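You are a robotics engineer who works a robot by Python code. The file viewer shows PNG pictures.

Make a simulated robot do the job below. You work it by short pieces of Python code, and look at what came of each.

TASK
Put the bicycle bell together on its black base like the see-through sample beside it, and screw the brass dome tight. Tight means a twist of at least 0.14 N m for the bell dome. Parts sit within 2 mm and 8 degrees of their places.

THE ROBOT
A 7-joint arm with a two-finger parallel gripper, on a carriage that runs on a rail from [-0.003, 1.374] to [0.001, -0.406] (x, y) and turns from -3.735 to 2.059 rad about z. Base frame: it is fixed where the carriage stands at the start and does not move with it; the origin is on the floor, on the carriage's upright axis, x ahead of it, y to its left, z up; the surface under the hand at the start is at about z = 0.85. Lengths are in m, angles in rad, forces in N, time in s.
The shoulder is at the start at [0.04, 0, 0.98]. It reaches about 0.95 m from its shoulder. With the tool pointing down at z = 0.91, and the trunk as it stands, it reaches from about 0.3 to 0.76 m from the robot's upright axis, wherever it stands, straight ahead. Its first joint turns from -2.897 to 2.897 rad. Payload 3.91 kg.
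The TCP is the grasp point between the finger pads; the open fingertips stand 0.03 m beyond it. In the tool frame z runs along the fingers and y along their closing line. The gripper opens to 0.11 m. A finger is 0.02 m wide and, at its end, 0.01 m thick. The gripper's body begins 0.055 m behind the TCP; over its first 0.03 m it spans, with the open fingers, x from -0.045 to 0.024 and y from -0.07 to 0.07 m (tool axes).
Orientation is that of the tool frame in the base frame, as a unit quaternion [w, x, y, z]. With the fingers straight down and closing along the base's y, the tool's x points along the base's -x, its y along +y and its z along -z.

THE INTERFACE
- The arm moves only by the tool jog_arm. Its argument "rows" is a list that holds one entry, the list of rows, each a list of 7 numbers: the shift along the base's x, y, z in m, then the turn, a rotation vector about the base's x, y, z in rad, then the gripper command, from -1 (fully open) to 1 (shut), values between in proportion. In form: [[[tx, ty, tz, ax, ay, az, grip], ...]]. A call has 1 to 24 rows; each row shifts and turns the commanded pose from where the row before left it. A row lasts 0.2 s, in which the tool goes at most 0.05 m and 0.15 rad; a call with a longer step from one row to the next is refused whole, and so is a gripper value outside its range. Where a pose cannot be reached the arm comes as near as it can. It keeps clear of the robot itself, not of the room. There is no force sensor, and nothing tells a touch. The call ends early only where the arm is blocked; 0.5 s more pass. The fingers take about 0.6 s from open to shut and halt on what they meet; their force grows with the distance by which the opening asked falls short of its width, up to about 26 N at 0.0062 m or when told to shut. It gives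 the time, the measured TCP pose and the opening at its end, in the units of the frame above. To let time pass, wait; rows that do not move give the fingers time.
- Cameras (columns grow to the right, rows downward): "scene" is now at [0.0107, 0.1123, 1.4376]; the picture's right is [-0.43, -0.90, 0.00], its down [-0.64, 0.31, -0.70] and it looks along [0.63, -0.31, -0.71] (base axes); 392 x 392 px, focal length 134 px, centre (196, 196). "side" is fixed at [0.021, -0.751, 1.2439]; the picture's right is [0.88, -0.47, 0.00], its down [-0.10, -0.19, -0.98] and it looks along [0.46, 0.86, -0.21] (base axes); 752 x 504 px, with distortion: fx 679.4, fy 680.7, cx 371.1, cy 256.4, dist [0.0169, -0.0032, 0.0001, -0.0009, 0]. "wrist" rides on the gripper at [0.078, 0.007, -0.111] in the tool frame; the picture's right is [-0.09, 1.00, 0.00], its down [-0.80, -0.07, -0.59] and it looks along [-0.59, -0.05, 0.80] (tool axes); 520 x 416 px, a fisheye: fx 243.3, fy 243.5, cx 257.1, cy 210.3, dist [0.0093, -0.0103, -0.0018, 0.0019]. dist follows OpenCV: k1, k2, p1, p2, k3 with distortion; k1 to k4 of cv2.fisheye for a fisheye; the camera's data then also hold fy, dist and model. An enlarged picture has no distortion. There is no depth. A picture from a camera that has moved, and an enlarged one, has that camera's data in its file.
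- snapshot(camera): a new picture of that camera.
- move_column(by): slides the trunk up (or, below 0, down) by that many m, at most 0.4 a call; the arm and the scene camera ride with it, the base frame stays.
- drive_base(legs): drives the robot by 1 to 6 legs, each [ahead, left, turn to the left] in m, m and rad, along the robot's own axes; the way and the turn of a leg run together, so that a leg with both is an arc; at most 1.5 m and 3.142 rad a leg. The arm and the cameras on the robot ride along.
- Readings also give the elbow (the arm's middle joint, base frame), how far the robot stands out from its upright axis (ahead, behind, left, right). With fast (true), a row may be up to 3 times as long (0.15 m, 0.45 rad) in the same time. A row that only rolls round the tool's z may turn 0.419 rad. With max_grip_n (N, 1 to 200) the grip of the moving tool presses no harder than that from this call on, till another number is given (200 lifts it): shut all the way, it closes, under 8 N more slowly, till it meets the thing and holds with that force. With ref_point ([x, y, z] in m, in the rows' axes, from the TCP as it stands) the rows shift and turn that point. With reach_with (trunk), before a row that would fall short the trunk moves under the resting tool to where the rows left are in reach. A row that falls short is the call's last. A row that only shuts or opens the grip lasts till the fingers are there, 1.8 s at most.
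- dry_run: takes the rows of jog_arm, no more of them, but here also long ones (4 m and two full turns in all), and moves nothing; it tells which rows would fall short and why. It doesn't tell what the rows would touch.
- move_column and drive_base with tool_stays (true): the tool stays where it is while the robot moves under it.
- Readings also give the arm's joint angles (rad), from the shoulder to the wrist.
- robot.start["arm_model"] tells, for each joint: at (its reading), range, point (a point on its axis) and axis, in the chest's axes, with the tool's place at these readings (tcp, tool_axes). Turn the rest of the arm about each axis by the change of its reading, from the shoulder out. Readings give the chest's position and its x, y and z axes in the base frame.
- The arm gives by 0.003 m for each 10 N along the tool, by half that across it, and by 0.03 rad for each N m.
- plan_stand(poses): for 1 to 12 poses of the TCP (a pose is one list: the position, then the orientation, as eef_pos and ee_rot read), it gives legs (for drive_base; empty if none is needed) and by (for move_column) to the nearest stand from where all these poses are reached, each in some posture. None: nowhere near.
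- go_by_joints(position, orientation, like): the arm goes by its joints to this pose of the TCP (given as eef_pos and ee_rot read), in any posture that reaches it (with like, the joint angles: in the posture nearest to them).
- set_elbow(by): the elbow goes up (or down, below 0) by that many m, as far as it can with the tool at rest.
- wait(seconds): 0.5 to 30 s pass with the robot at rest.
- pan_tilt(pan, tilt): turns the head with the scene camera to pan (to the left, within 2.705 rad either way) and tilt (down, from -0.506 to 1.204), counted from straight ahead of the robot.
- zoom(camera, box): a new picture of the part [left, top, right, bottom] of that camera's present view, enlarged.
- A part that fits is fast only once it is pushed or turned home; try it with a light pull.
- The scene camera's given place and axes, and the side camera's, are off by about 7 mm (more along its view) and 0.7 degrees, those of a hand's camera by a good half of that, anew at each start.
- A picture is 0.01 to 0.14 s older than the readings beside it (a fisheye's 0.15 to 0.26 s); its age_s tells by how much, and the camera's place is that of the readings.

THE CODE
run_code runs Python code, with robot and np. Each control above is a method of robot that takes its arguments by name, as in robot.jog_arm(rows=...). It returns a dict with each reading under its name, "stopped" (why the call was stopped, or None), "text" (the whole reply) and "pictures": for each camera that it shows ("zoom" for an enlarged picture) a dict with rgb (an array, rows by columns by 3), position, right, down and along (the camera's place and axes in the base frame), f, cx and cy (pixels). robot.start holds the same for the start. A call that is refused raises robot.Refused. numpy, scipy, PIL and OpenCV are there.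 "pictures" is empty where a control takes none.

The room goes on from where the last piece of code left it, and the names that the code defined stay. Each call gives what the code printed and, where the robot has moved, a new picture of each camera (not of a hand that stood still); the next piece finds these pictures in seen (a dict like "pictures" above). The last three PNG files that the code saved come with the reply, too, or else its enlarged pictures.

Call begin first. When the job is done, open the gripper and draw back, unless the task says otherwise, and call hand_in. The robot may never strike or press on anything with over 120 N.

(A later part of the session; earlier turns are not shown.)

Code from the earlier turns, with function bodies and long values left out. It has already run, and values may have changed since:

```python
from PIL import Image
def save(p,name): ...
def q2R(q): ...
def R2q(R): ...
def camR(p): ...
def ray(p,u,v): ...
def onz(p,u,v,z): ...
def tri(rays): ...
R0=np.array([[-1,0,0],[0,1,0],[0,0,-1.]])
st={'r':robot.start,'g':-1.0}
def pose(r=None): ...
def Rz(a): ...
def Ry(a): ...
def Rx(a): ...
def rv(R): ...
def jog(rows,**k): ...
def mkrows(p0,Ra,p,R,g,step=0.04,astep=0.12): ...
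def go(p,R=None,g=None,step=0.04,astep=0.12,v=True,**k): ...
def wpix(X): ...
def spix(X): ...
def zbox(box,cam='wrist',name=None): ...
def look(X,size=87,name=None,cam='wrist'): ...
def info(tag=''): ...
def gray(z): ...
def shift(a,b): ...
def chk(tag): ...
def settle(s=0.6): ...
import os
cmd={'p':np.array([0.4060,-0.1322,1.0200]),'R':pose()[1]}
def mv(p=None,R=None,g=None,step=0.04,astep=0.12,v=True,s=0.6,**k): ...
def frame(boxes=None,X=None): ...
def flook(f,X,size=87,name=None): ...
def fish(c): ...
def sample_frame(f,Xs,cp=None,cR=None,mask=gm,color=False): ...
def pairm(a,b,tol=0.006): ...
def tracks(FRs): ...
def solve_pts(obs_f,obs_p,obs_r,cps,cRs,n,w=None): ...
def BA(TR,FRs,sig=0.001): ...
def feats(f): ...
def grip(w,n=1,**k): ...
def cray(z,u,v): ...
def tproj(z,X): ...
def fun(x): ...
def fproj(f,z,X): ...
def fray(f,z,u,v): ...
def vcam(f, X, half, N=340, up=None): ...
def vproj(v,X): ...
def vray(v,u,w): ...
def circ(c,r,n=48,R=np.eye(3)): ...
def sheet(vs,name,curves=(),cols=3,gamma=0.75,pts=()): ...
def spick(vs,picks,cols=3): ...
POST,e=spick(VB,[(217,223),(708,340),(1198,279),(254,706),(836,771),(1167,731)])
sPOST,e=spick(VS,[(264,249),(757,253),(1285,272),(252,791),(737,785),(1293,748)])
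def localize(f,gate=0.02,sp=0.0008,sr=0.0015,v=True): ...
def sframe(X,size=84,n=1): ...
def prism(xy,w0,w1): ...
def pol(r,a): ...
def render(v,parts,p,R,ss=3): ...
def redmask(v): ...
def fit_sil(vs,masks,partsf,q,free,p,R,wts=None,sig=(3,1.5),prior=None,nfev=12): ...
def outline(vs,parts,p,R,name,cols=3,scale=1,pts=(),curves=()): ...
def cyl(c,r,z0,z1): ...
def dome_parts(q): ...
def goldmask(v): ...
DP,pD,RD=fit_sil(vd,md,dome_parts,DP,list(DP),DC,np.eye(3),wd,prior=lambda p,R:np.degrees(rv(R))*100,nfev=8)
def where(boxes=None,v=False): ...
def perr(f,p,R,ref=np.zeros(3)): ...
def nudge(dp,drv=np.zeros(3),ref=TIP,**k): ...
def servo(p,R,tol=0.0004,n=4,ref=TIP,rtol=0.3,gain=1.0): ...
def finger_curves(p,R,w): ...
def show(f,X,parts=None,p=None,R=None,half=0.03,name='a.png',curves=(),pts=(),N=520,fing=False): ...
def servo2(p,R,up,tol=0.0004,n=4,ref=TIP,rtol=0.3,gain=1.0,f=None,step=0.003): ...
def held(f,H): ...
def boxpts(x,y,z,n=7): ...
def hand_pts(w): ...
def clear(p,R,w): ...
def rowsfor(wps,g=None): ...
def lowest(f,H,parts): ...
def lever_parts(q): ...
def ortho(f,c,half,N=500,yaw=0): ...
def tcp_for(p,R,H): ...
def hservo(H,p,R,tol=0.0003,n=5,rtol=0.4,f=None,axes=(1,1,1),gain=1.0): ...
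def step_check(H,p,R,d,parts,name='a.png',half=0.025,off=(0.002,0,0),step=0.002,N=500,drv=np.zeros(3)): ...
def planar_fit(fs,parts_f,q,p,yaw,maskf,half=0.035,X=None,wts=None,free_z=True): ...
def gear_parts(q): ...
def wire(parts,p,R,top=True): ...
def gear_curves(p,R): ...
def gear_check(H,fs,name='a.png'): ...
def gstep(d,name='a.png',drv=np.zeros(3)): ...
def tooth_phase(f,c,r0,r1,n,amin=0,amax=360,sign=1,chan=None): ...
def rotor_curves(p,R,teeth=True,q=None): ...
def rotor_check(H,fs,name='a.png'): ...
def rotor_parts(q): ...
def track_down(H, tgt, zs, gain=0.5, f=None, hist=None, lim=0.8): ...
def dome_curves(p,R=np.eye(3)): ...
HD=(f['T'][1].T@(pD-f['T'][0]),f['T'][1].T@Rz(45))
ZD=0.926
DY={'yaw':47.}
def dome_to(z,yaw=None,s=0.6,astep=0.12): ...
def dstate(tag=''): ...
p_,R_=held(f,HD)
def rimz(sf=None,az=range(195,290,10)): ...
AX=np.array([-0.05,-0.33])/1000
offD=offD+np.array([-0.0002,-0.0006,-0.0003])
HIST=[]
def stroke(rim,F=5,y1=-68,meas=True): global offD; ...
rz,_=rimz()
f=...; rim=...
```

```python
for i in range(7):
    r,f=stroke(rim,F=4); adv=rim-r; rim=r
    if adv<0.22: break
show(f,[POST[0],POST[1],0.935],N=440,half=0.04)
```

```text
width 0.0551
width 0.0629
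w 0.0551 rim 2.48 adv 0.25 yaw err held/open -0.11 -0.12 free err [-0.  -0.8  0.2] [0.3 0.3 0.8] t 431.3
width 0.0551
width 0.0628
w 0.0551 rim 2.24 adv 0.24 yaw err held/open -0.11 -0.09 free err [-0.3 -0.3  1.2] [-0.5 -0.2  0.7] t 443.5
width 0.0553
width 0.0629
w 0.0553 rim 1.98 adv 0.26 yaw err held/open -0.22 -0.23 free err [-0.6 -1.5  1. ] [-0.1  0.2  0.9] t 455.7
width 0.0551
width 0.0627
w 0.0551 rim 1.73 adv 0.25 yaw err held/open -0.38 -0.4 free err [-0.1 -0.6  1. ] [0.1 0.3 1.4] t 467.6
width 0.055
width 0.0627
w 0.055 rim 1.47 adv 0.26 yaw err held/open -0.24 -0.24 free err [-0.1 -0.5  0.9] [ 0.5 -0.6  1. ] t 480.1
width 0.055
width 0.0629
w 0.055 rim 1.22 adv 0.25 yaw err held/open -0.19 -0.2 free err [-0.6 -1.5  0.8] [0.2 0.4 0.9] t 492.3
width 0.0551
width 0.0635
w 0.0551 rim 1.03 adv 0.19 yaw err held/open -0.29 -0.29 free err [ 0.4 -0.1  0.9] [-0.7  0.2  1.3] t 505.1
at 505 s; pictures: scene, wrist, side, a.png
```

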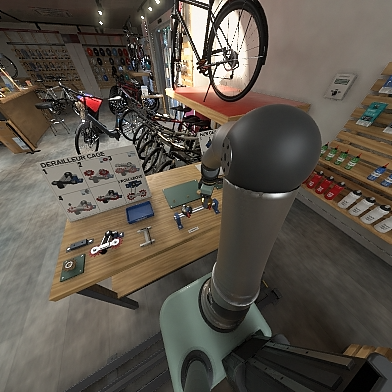

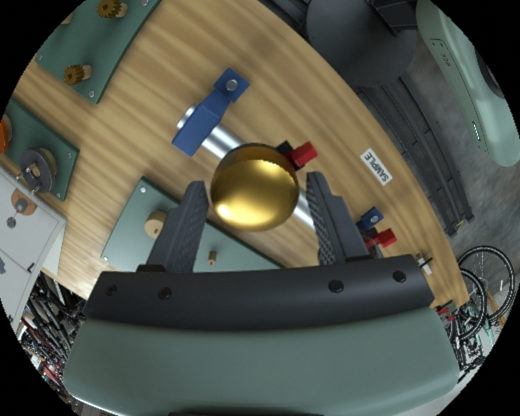

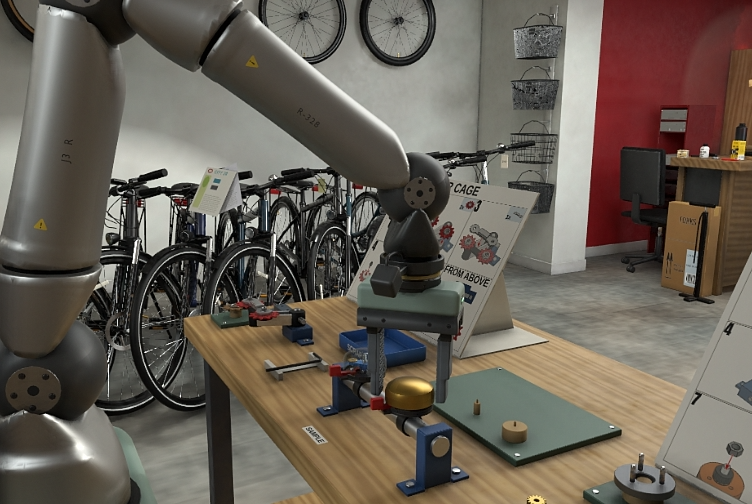

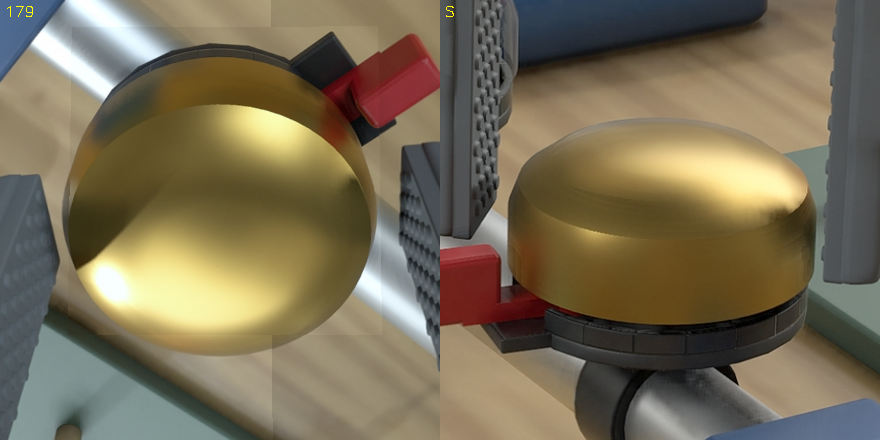

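```python
r,f=stroke(rim,F=4); adv=rim-r; rim=r
sb=sframe([sPOST[0],sPOST[1],0.934]); sa=f['side']
pa=np.array([POST[0],POST[1],ZD+rim/1000]); ps=np.array([sPOST[0],sPOST[1],ZD+rim/1000])
va=vcam(sa,pa+[0,0,0.008],0.034,680); vb=vcam(sb,ps+[0,0,0.008],0.034,680)
outline([va],dome_parts(DP),pa,np.eye(3),'t1.png',cols=1); outline([vb],dome_parts(DP),ps,np.eye(3),'t2.png',cols=1)
im=np.hstack([np.array(Image.open(n)) for n in ('t1.png','t2.png')]); os.remove('t1.png'); os.remove('t2.png'); Image.fromarray(im).save('a.png')
```

```text
width 0.0548
width 0.064
w 0.0548 rim 1.03 adv 0.01 yaw err held/open -0.21 -0.26 free err [-0.5 -1.5  1. ] [-0.4  0.5  1.4] t 518.0
at 518 s; pictures: scene, wrist, side, a.png
```

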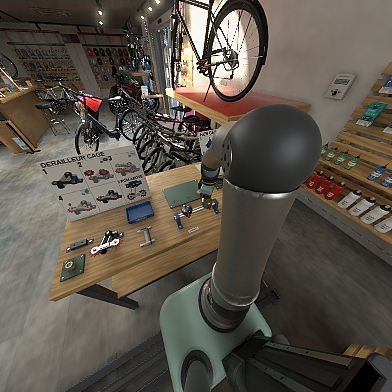

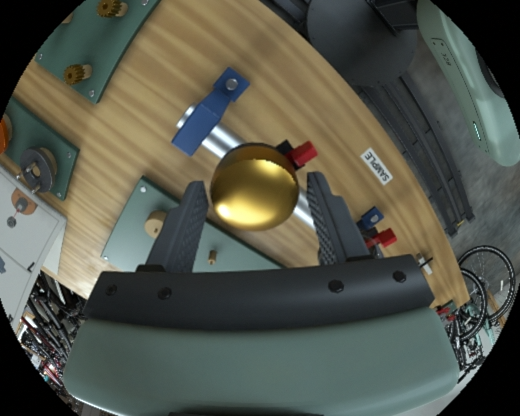

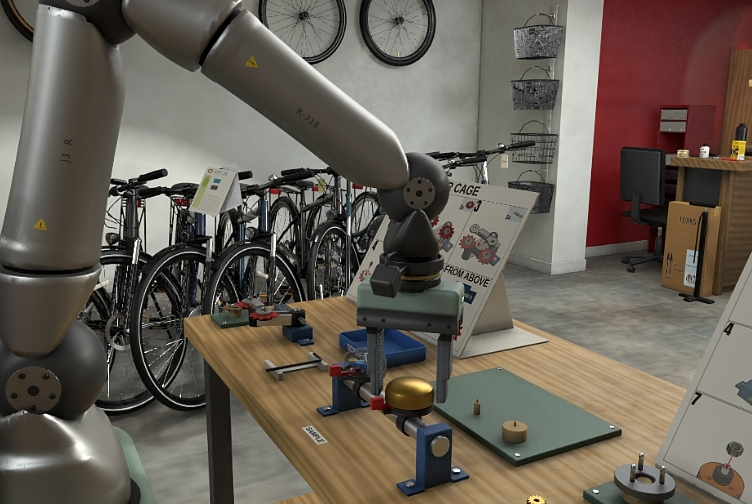

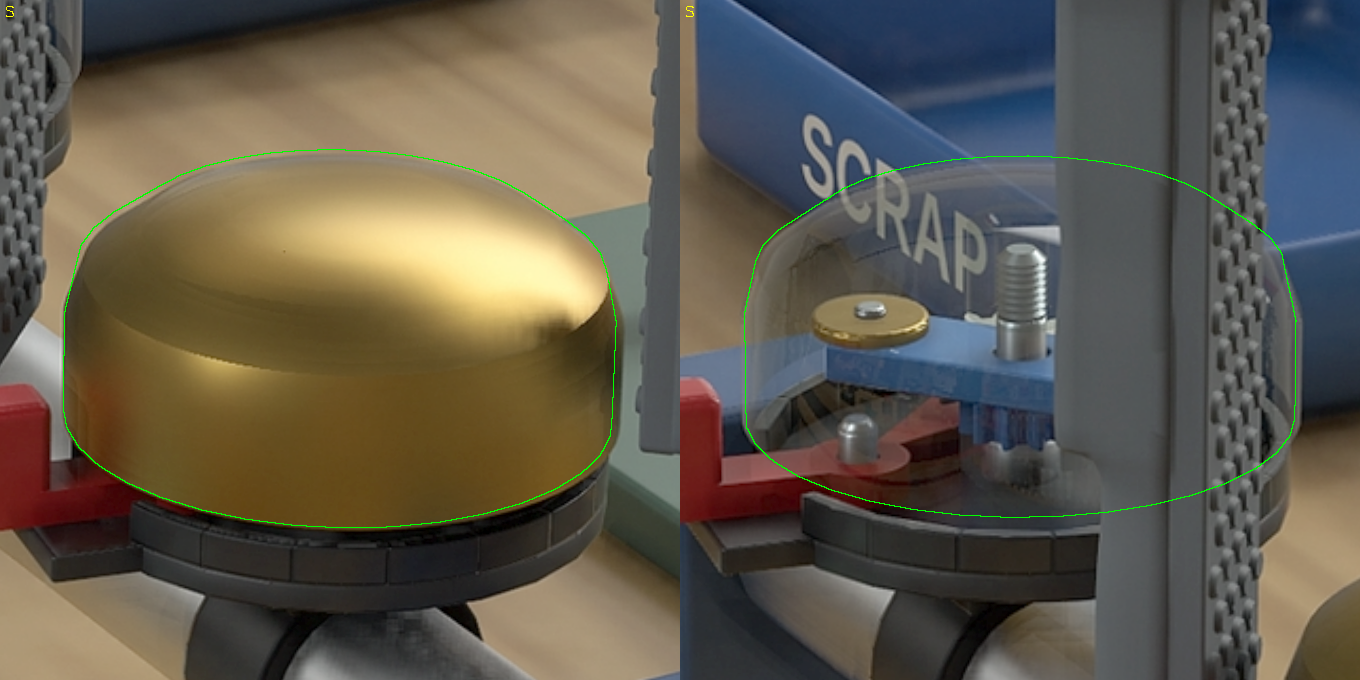

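```python
def fz(): 
    f=where(); return f['T'][0][2]*1000, np.degrees(rv(f['T'][1]@(Rz(DY['yaw'])@R0).T))[2], st['r']['time']
dome_to(rim-1.5,47); grip(0.0,max_grip_n=4); a=fz()
dome_to(rim+3.5,47,s=0.5); b=fz(); settle(1.0); c=fz()
grip(0.063); d=fz()
print('z before',a,'\npulled',b,'\n1 s later',c,'\nreleased',d)
print('force N',(d[0]-b[0])/0.3,(d[0]-c[0])/0.3)
rz,sf=rimz(); print(np.nanmean(rz[1:-1]))
sheet([vcam(sf,[POST[0],POST[1],0.935],0.04,300)],'a.png',cols=1)
```

```text
width 0.0547
width 0.0625
z before (np.float64(958.4003170173919), np.float64(-0.27887876212322443), 520.7) 
pulled (np.float64(962.1160180291964), np.float64(-0.31603708826339066), 522.1) 
1 s later (np.float64(962.1254964996651), np.float64(-0.3313485332945425), 523.1) 
released (np.float64(963.1567923015311), np.float64(-0.33047754487263636), 524.7)
force N 3.469247574449052 3.4376526728866947
1.03125
at 525 s; pictures: scene, wrist, side, a.png
```

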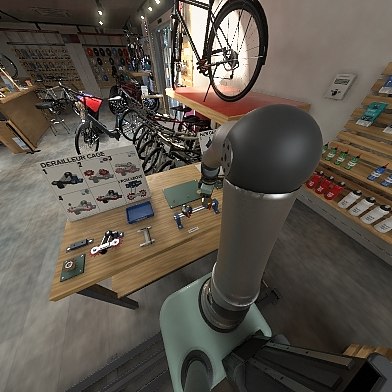

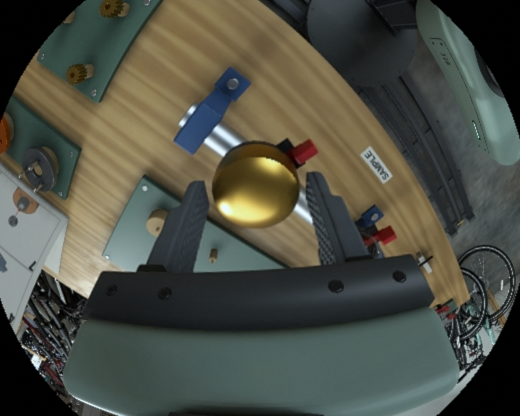

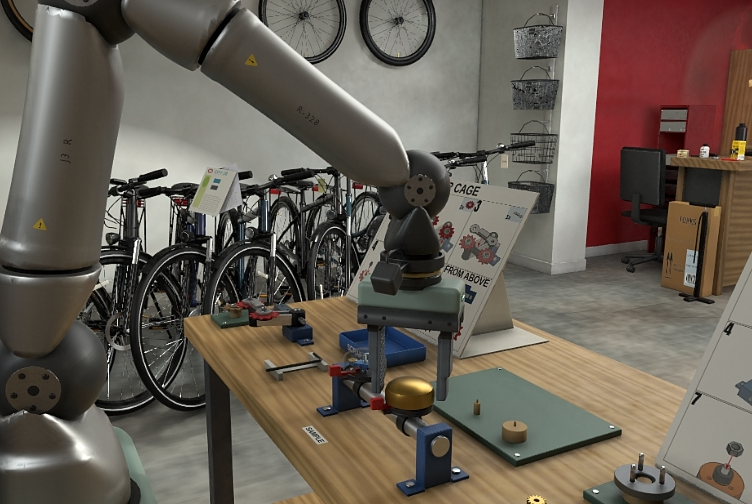

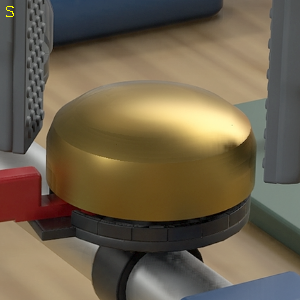

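```python
def tighten(F,a=40):
    dome_to(rim-1.2,47); grip(0.0,max_grip_n=F); w=st['r']['width']
    dome_to(rim-1.2,47-a,astep=0.04,s=0.5); b=fz(); b2=fz()
    grip(0.063); d=fz(); d2=fz()
    tq=np.radians((b[1]+b2[1]-d[1]-d2[1])/2)/0.03
    dome_to(rim-1.2,47); rz,sf=rimz(); r=float(np.nanmean(rz[1:-1]))
    print('F',F,'w',w,'held',round(b[1],3),round(b2[1],3),'open',round(d[1],3),round(d2[1],3),'twist N m',round(tq,3),'rim',round(r,3)); return sf
sf=tighten(10); sf=tighten(10)
sheet([vcam(sf,[POST[0],POST[1],0.935],0.04,300)],'a.png',cols=1)
```

```text
width 0.0548
width 0.0631
F 10 w 0.0548 held -0.238 -0.239 open -0.245 -0.241 twist N m 0.003 rim 1.028
width 0.0546
width 0.0632
F 10 w 0.0546 held 0.177 0.174 open -0.336 -0.335 twist N m 0.297 rim 1.029
at 546 s; pictures: scene, wrist, side, a.png
```

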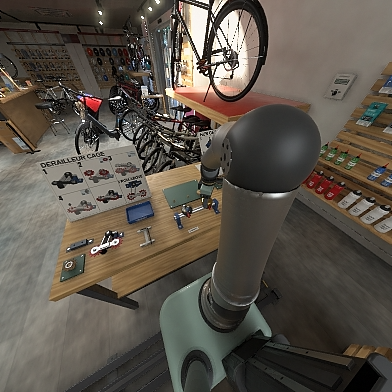

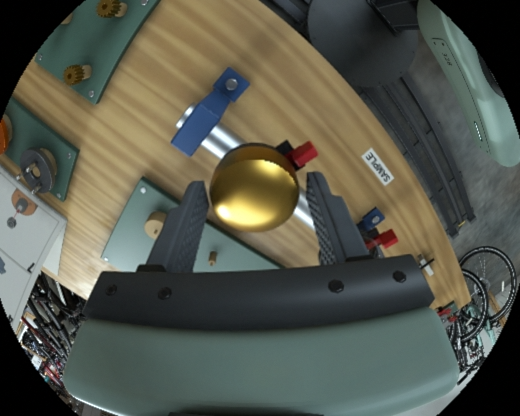

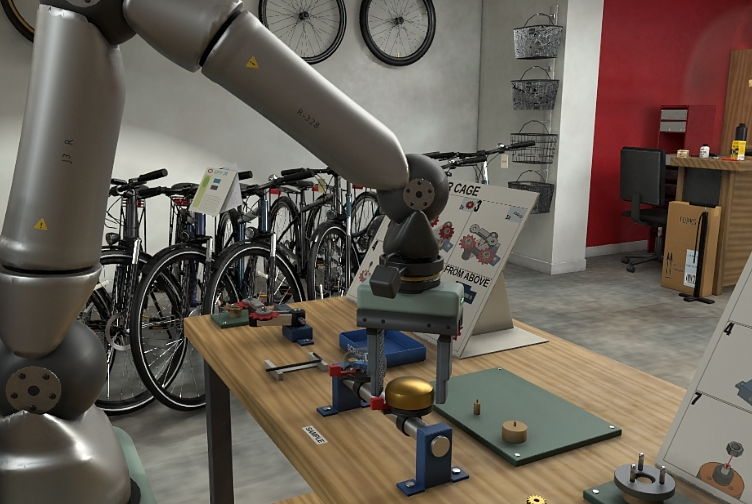

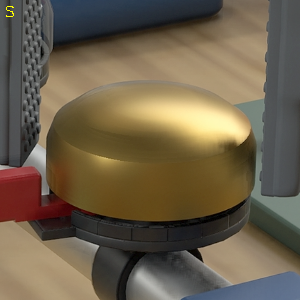

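```python
nudge(np.array([0,0,0.035]),step=0.006,s=0); mv(cmd['p']+[0,0,0.02],s=0); grip(0.11)
CF=[]
for c in (POST,sPOST):
    mv([c[0]+0.03,c[1],1.01],Rz(0)@Ry(-15)@R0); f=where(v=True); flook(f,[c[0]-0.005,c[1],0.93],110); CF.append(f)
mv([0.43,-0.06,1.10],R0)
sa=sframe([POST[0]-0.006,POST[1],0.932],90); sb=sframe([sPOST[0]-0.006,sPOST[1],0.932],90)
def ov(v,c,rz):
    p=np.array([c[0]-0.00005,c[1]-0.0003,rz]); outline([v],dome_parts(DP),p,np.eye(3),'t1.png',cols=1); im=np.array(Image.open('t1.png')); os.remove('t1.png'); return im
ims=[ov(vcam(x,[c[0]-0.006,c[1],0.932],0.042,680),c,0.9268) for x,c in ((sa,POST),(sb,sPOST),(CF[0],POST),(CF[1],sPOST))]
Image.fromarray(np.vstack([np.hstack(ims[:2]),np.hstack(ims[2:])])).save('a.png')
```

```text
at [ 0.3988 -0.1366  1.0118] err mm [ 0.3 -2.1  2.6] rot err [-0.09 -0.43 -0.54] w 0.0632 t 548.0
width 0.1098
at [ 0.4324 -0.136   1.0151] err mm [ 2.1 -1.5  5.1] rot err [ 0.14 -0.29 -0.21] w 0.1098 t 552.1
loc: n 184 inl 148 med mrad 0.65 corr mm [-0.3 -0.4  0.7] deg [-0.08 -0.01 -0.09]
at [ 0.433  -0.0288  1.0154] err mm [ 2.9 -4.   5.4] rot err [ 0.03 -0.29 -0.23] w 0.1098 t 553.7
loc: n 132 inl 91 med mrad 0.96 corr mm [ 0.2  1.1 -0.2] deg [-0.08  0.08 -0.09]
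at [ 0.4296 -0.0599  1.1039] err mm [-0.4  0.1  3.9] rot err [ 0.11 -0.34 -0.46] w 0.1098 t 555.3
at 555 s; pictures: scene, wrist, side, a.png
```

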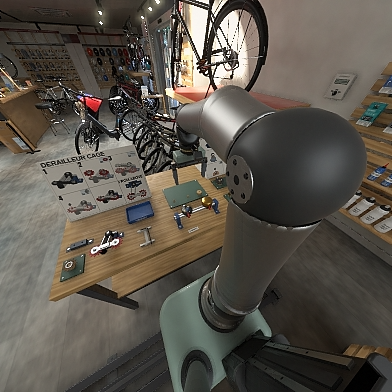

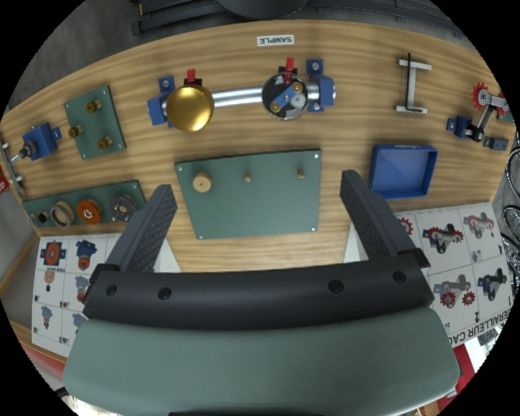

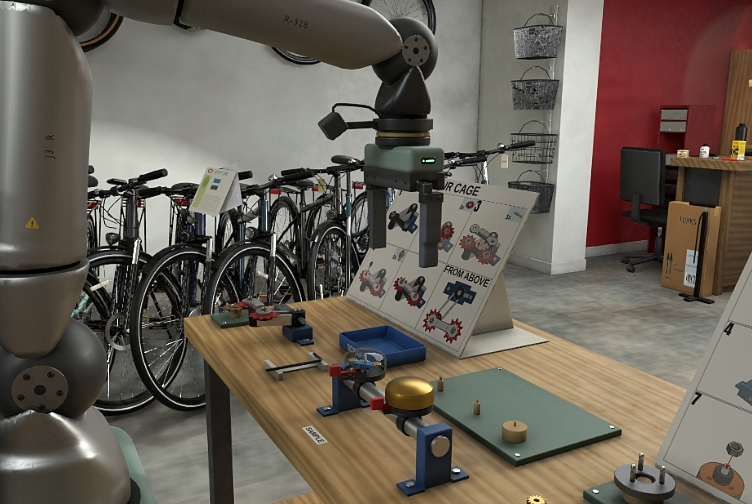

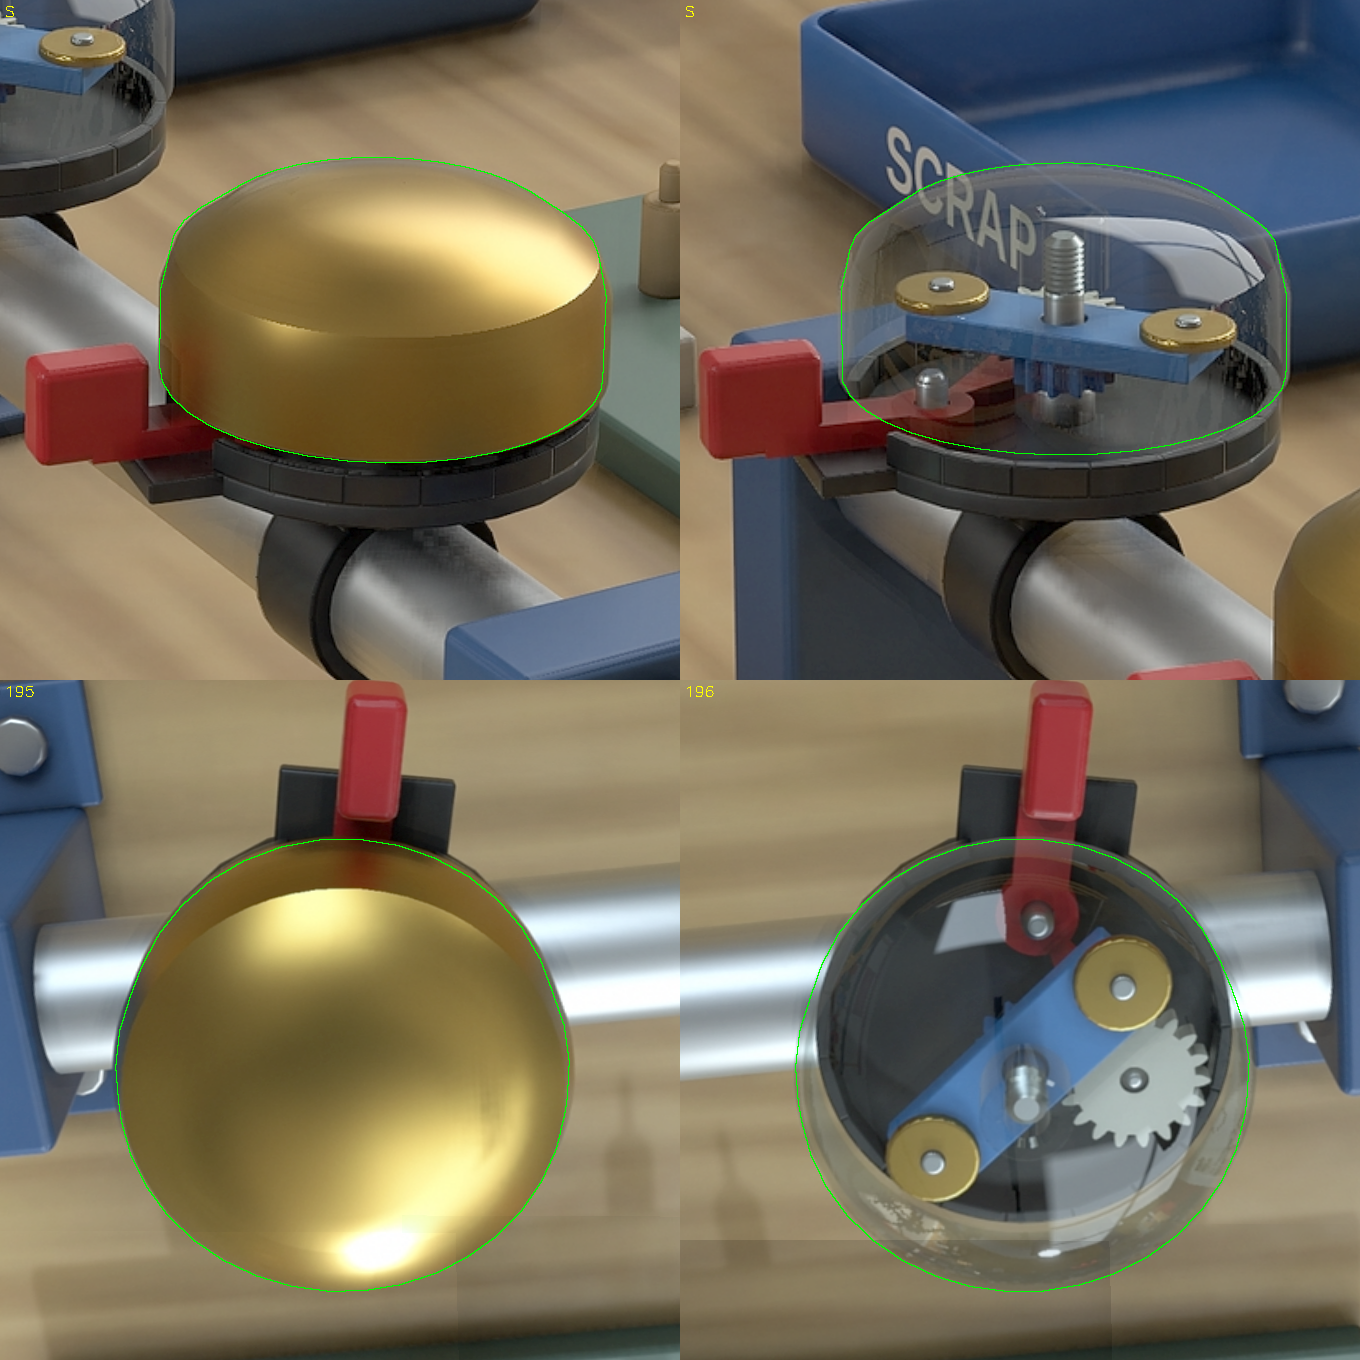

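Request:
hand_in()

```text
Handed in.
```

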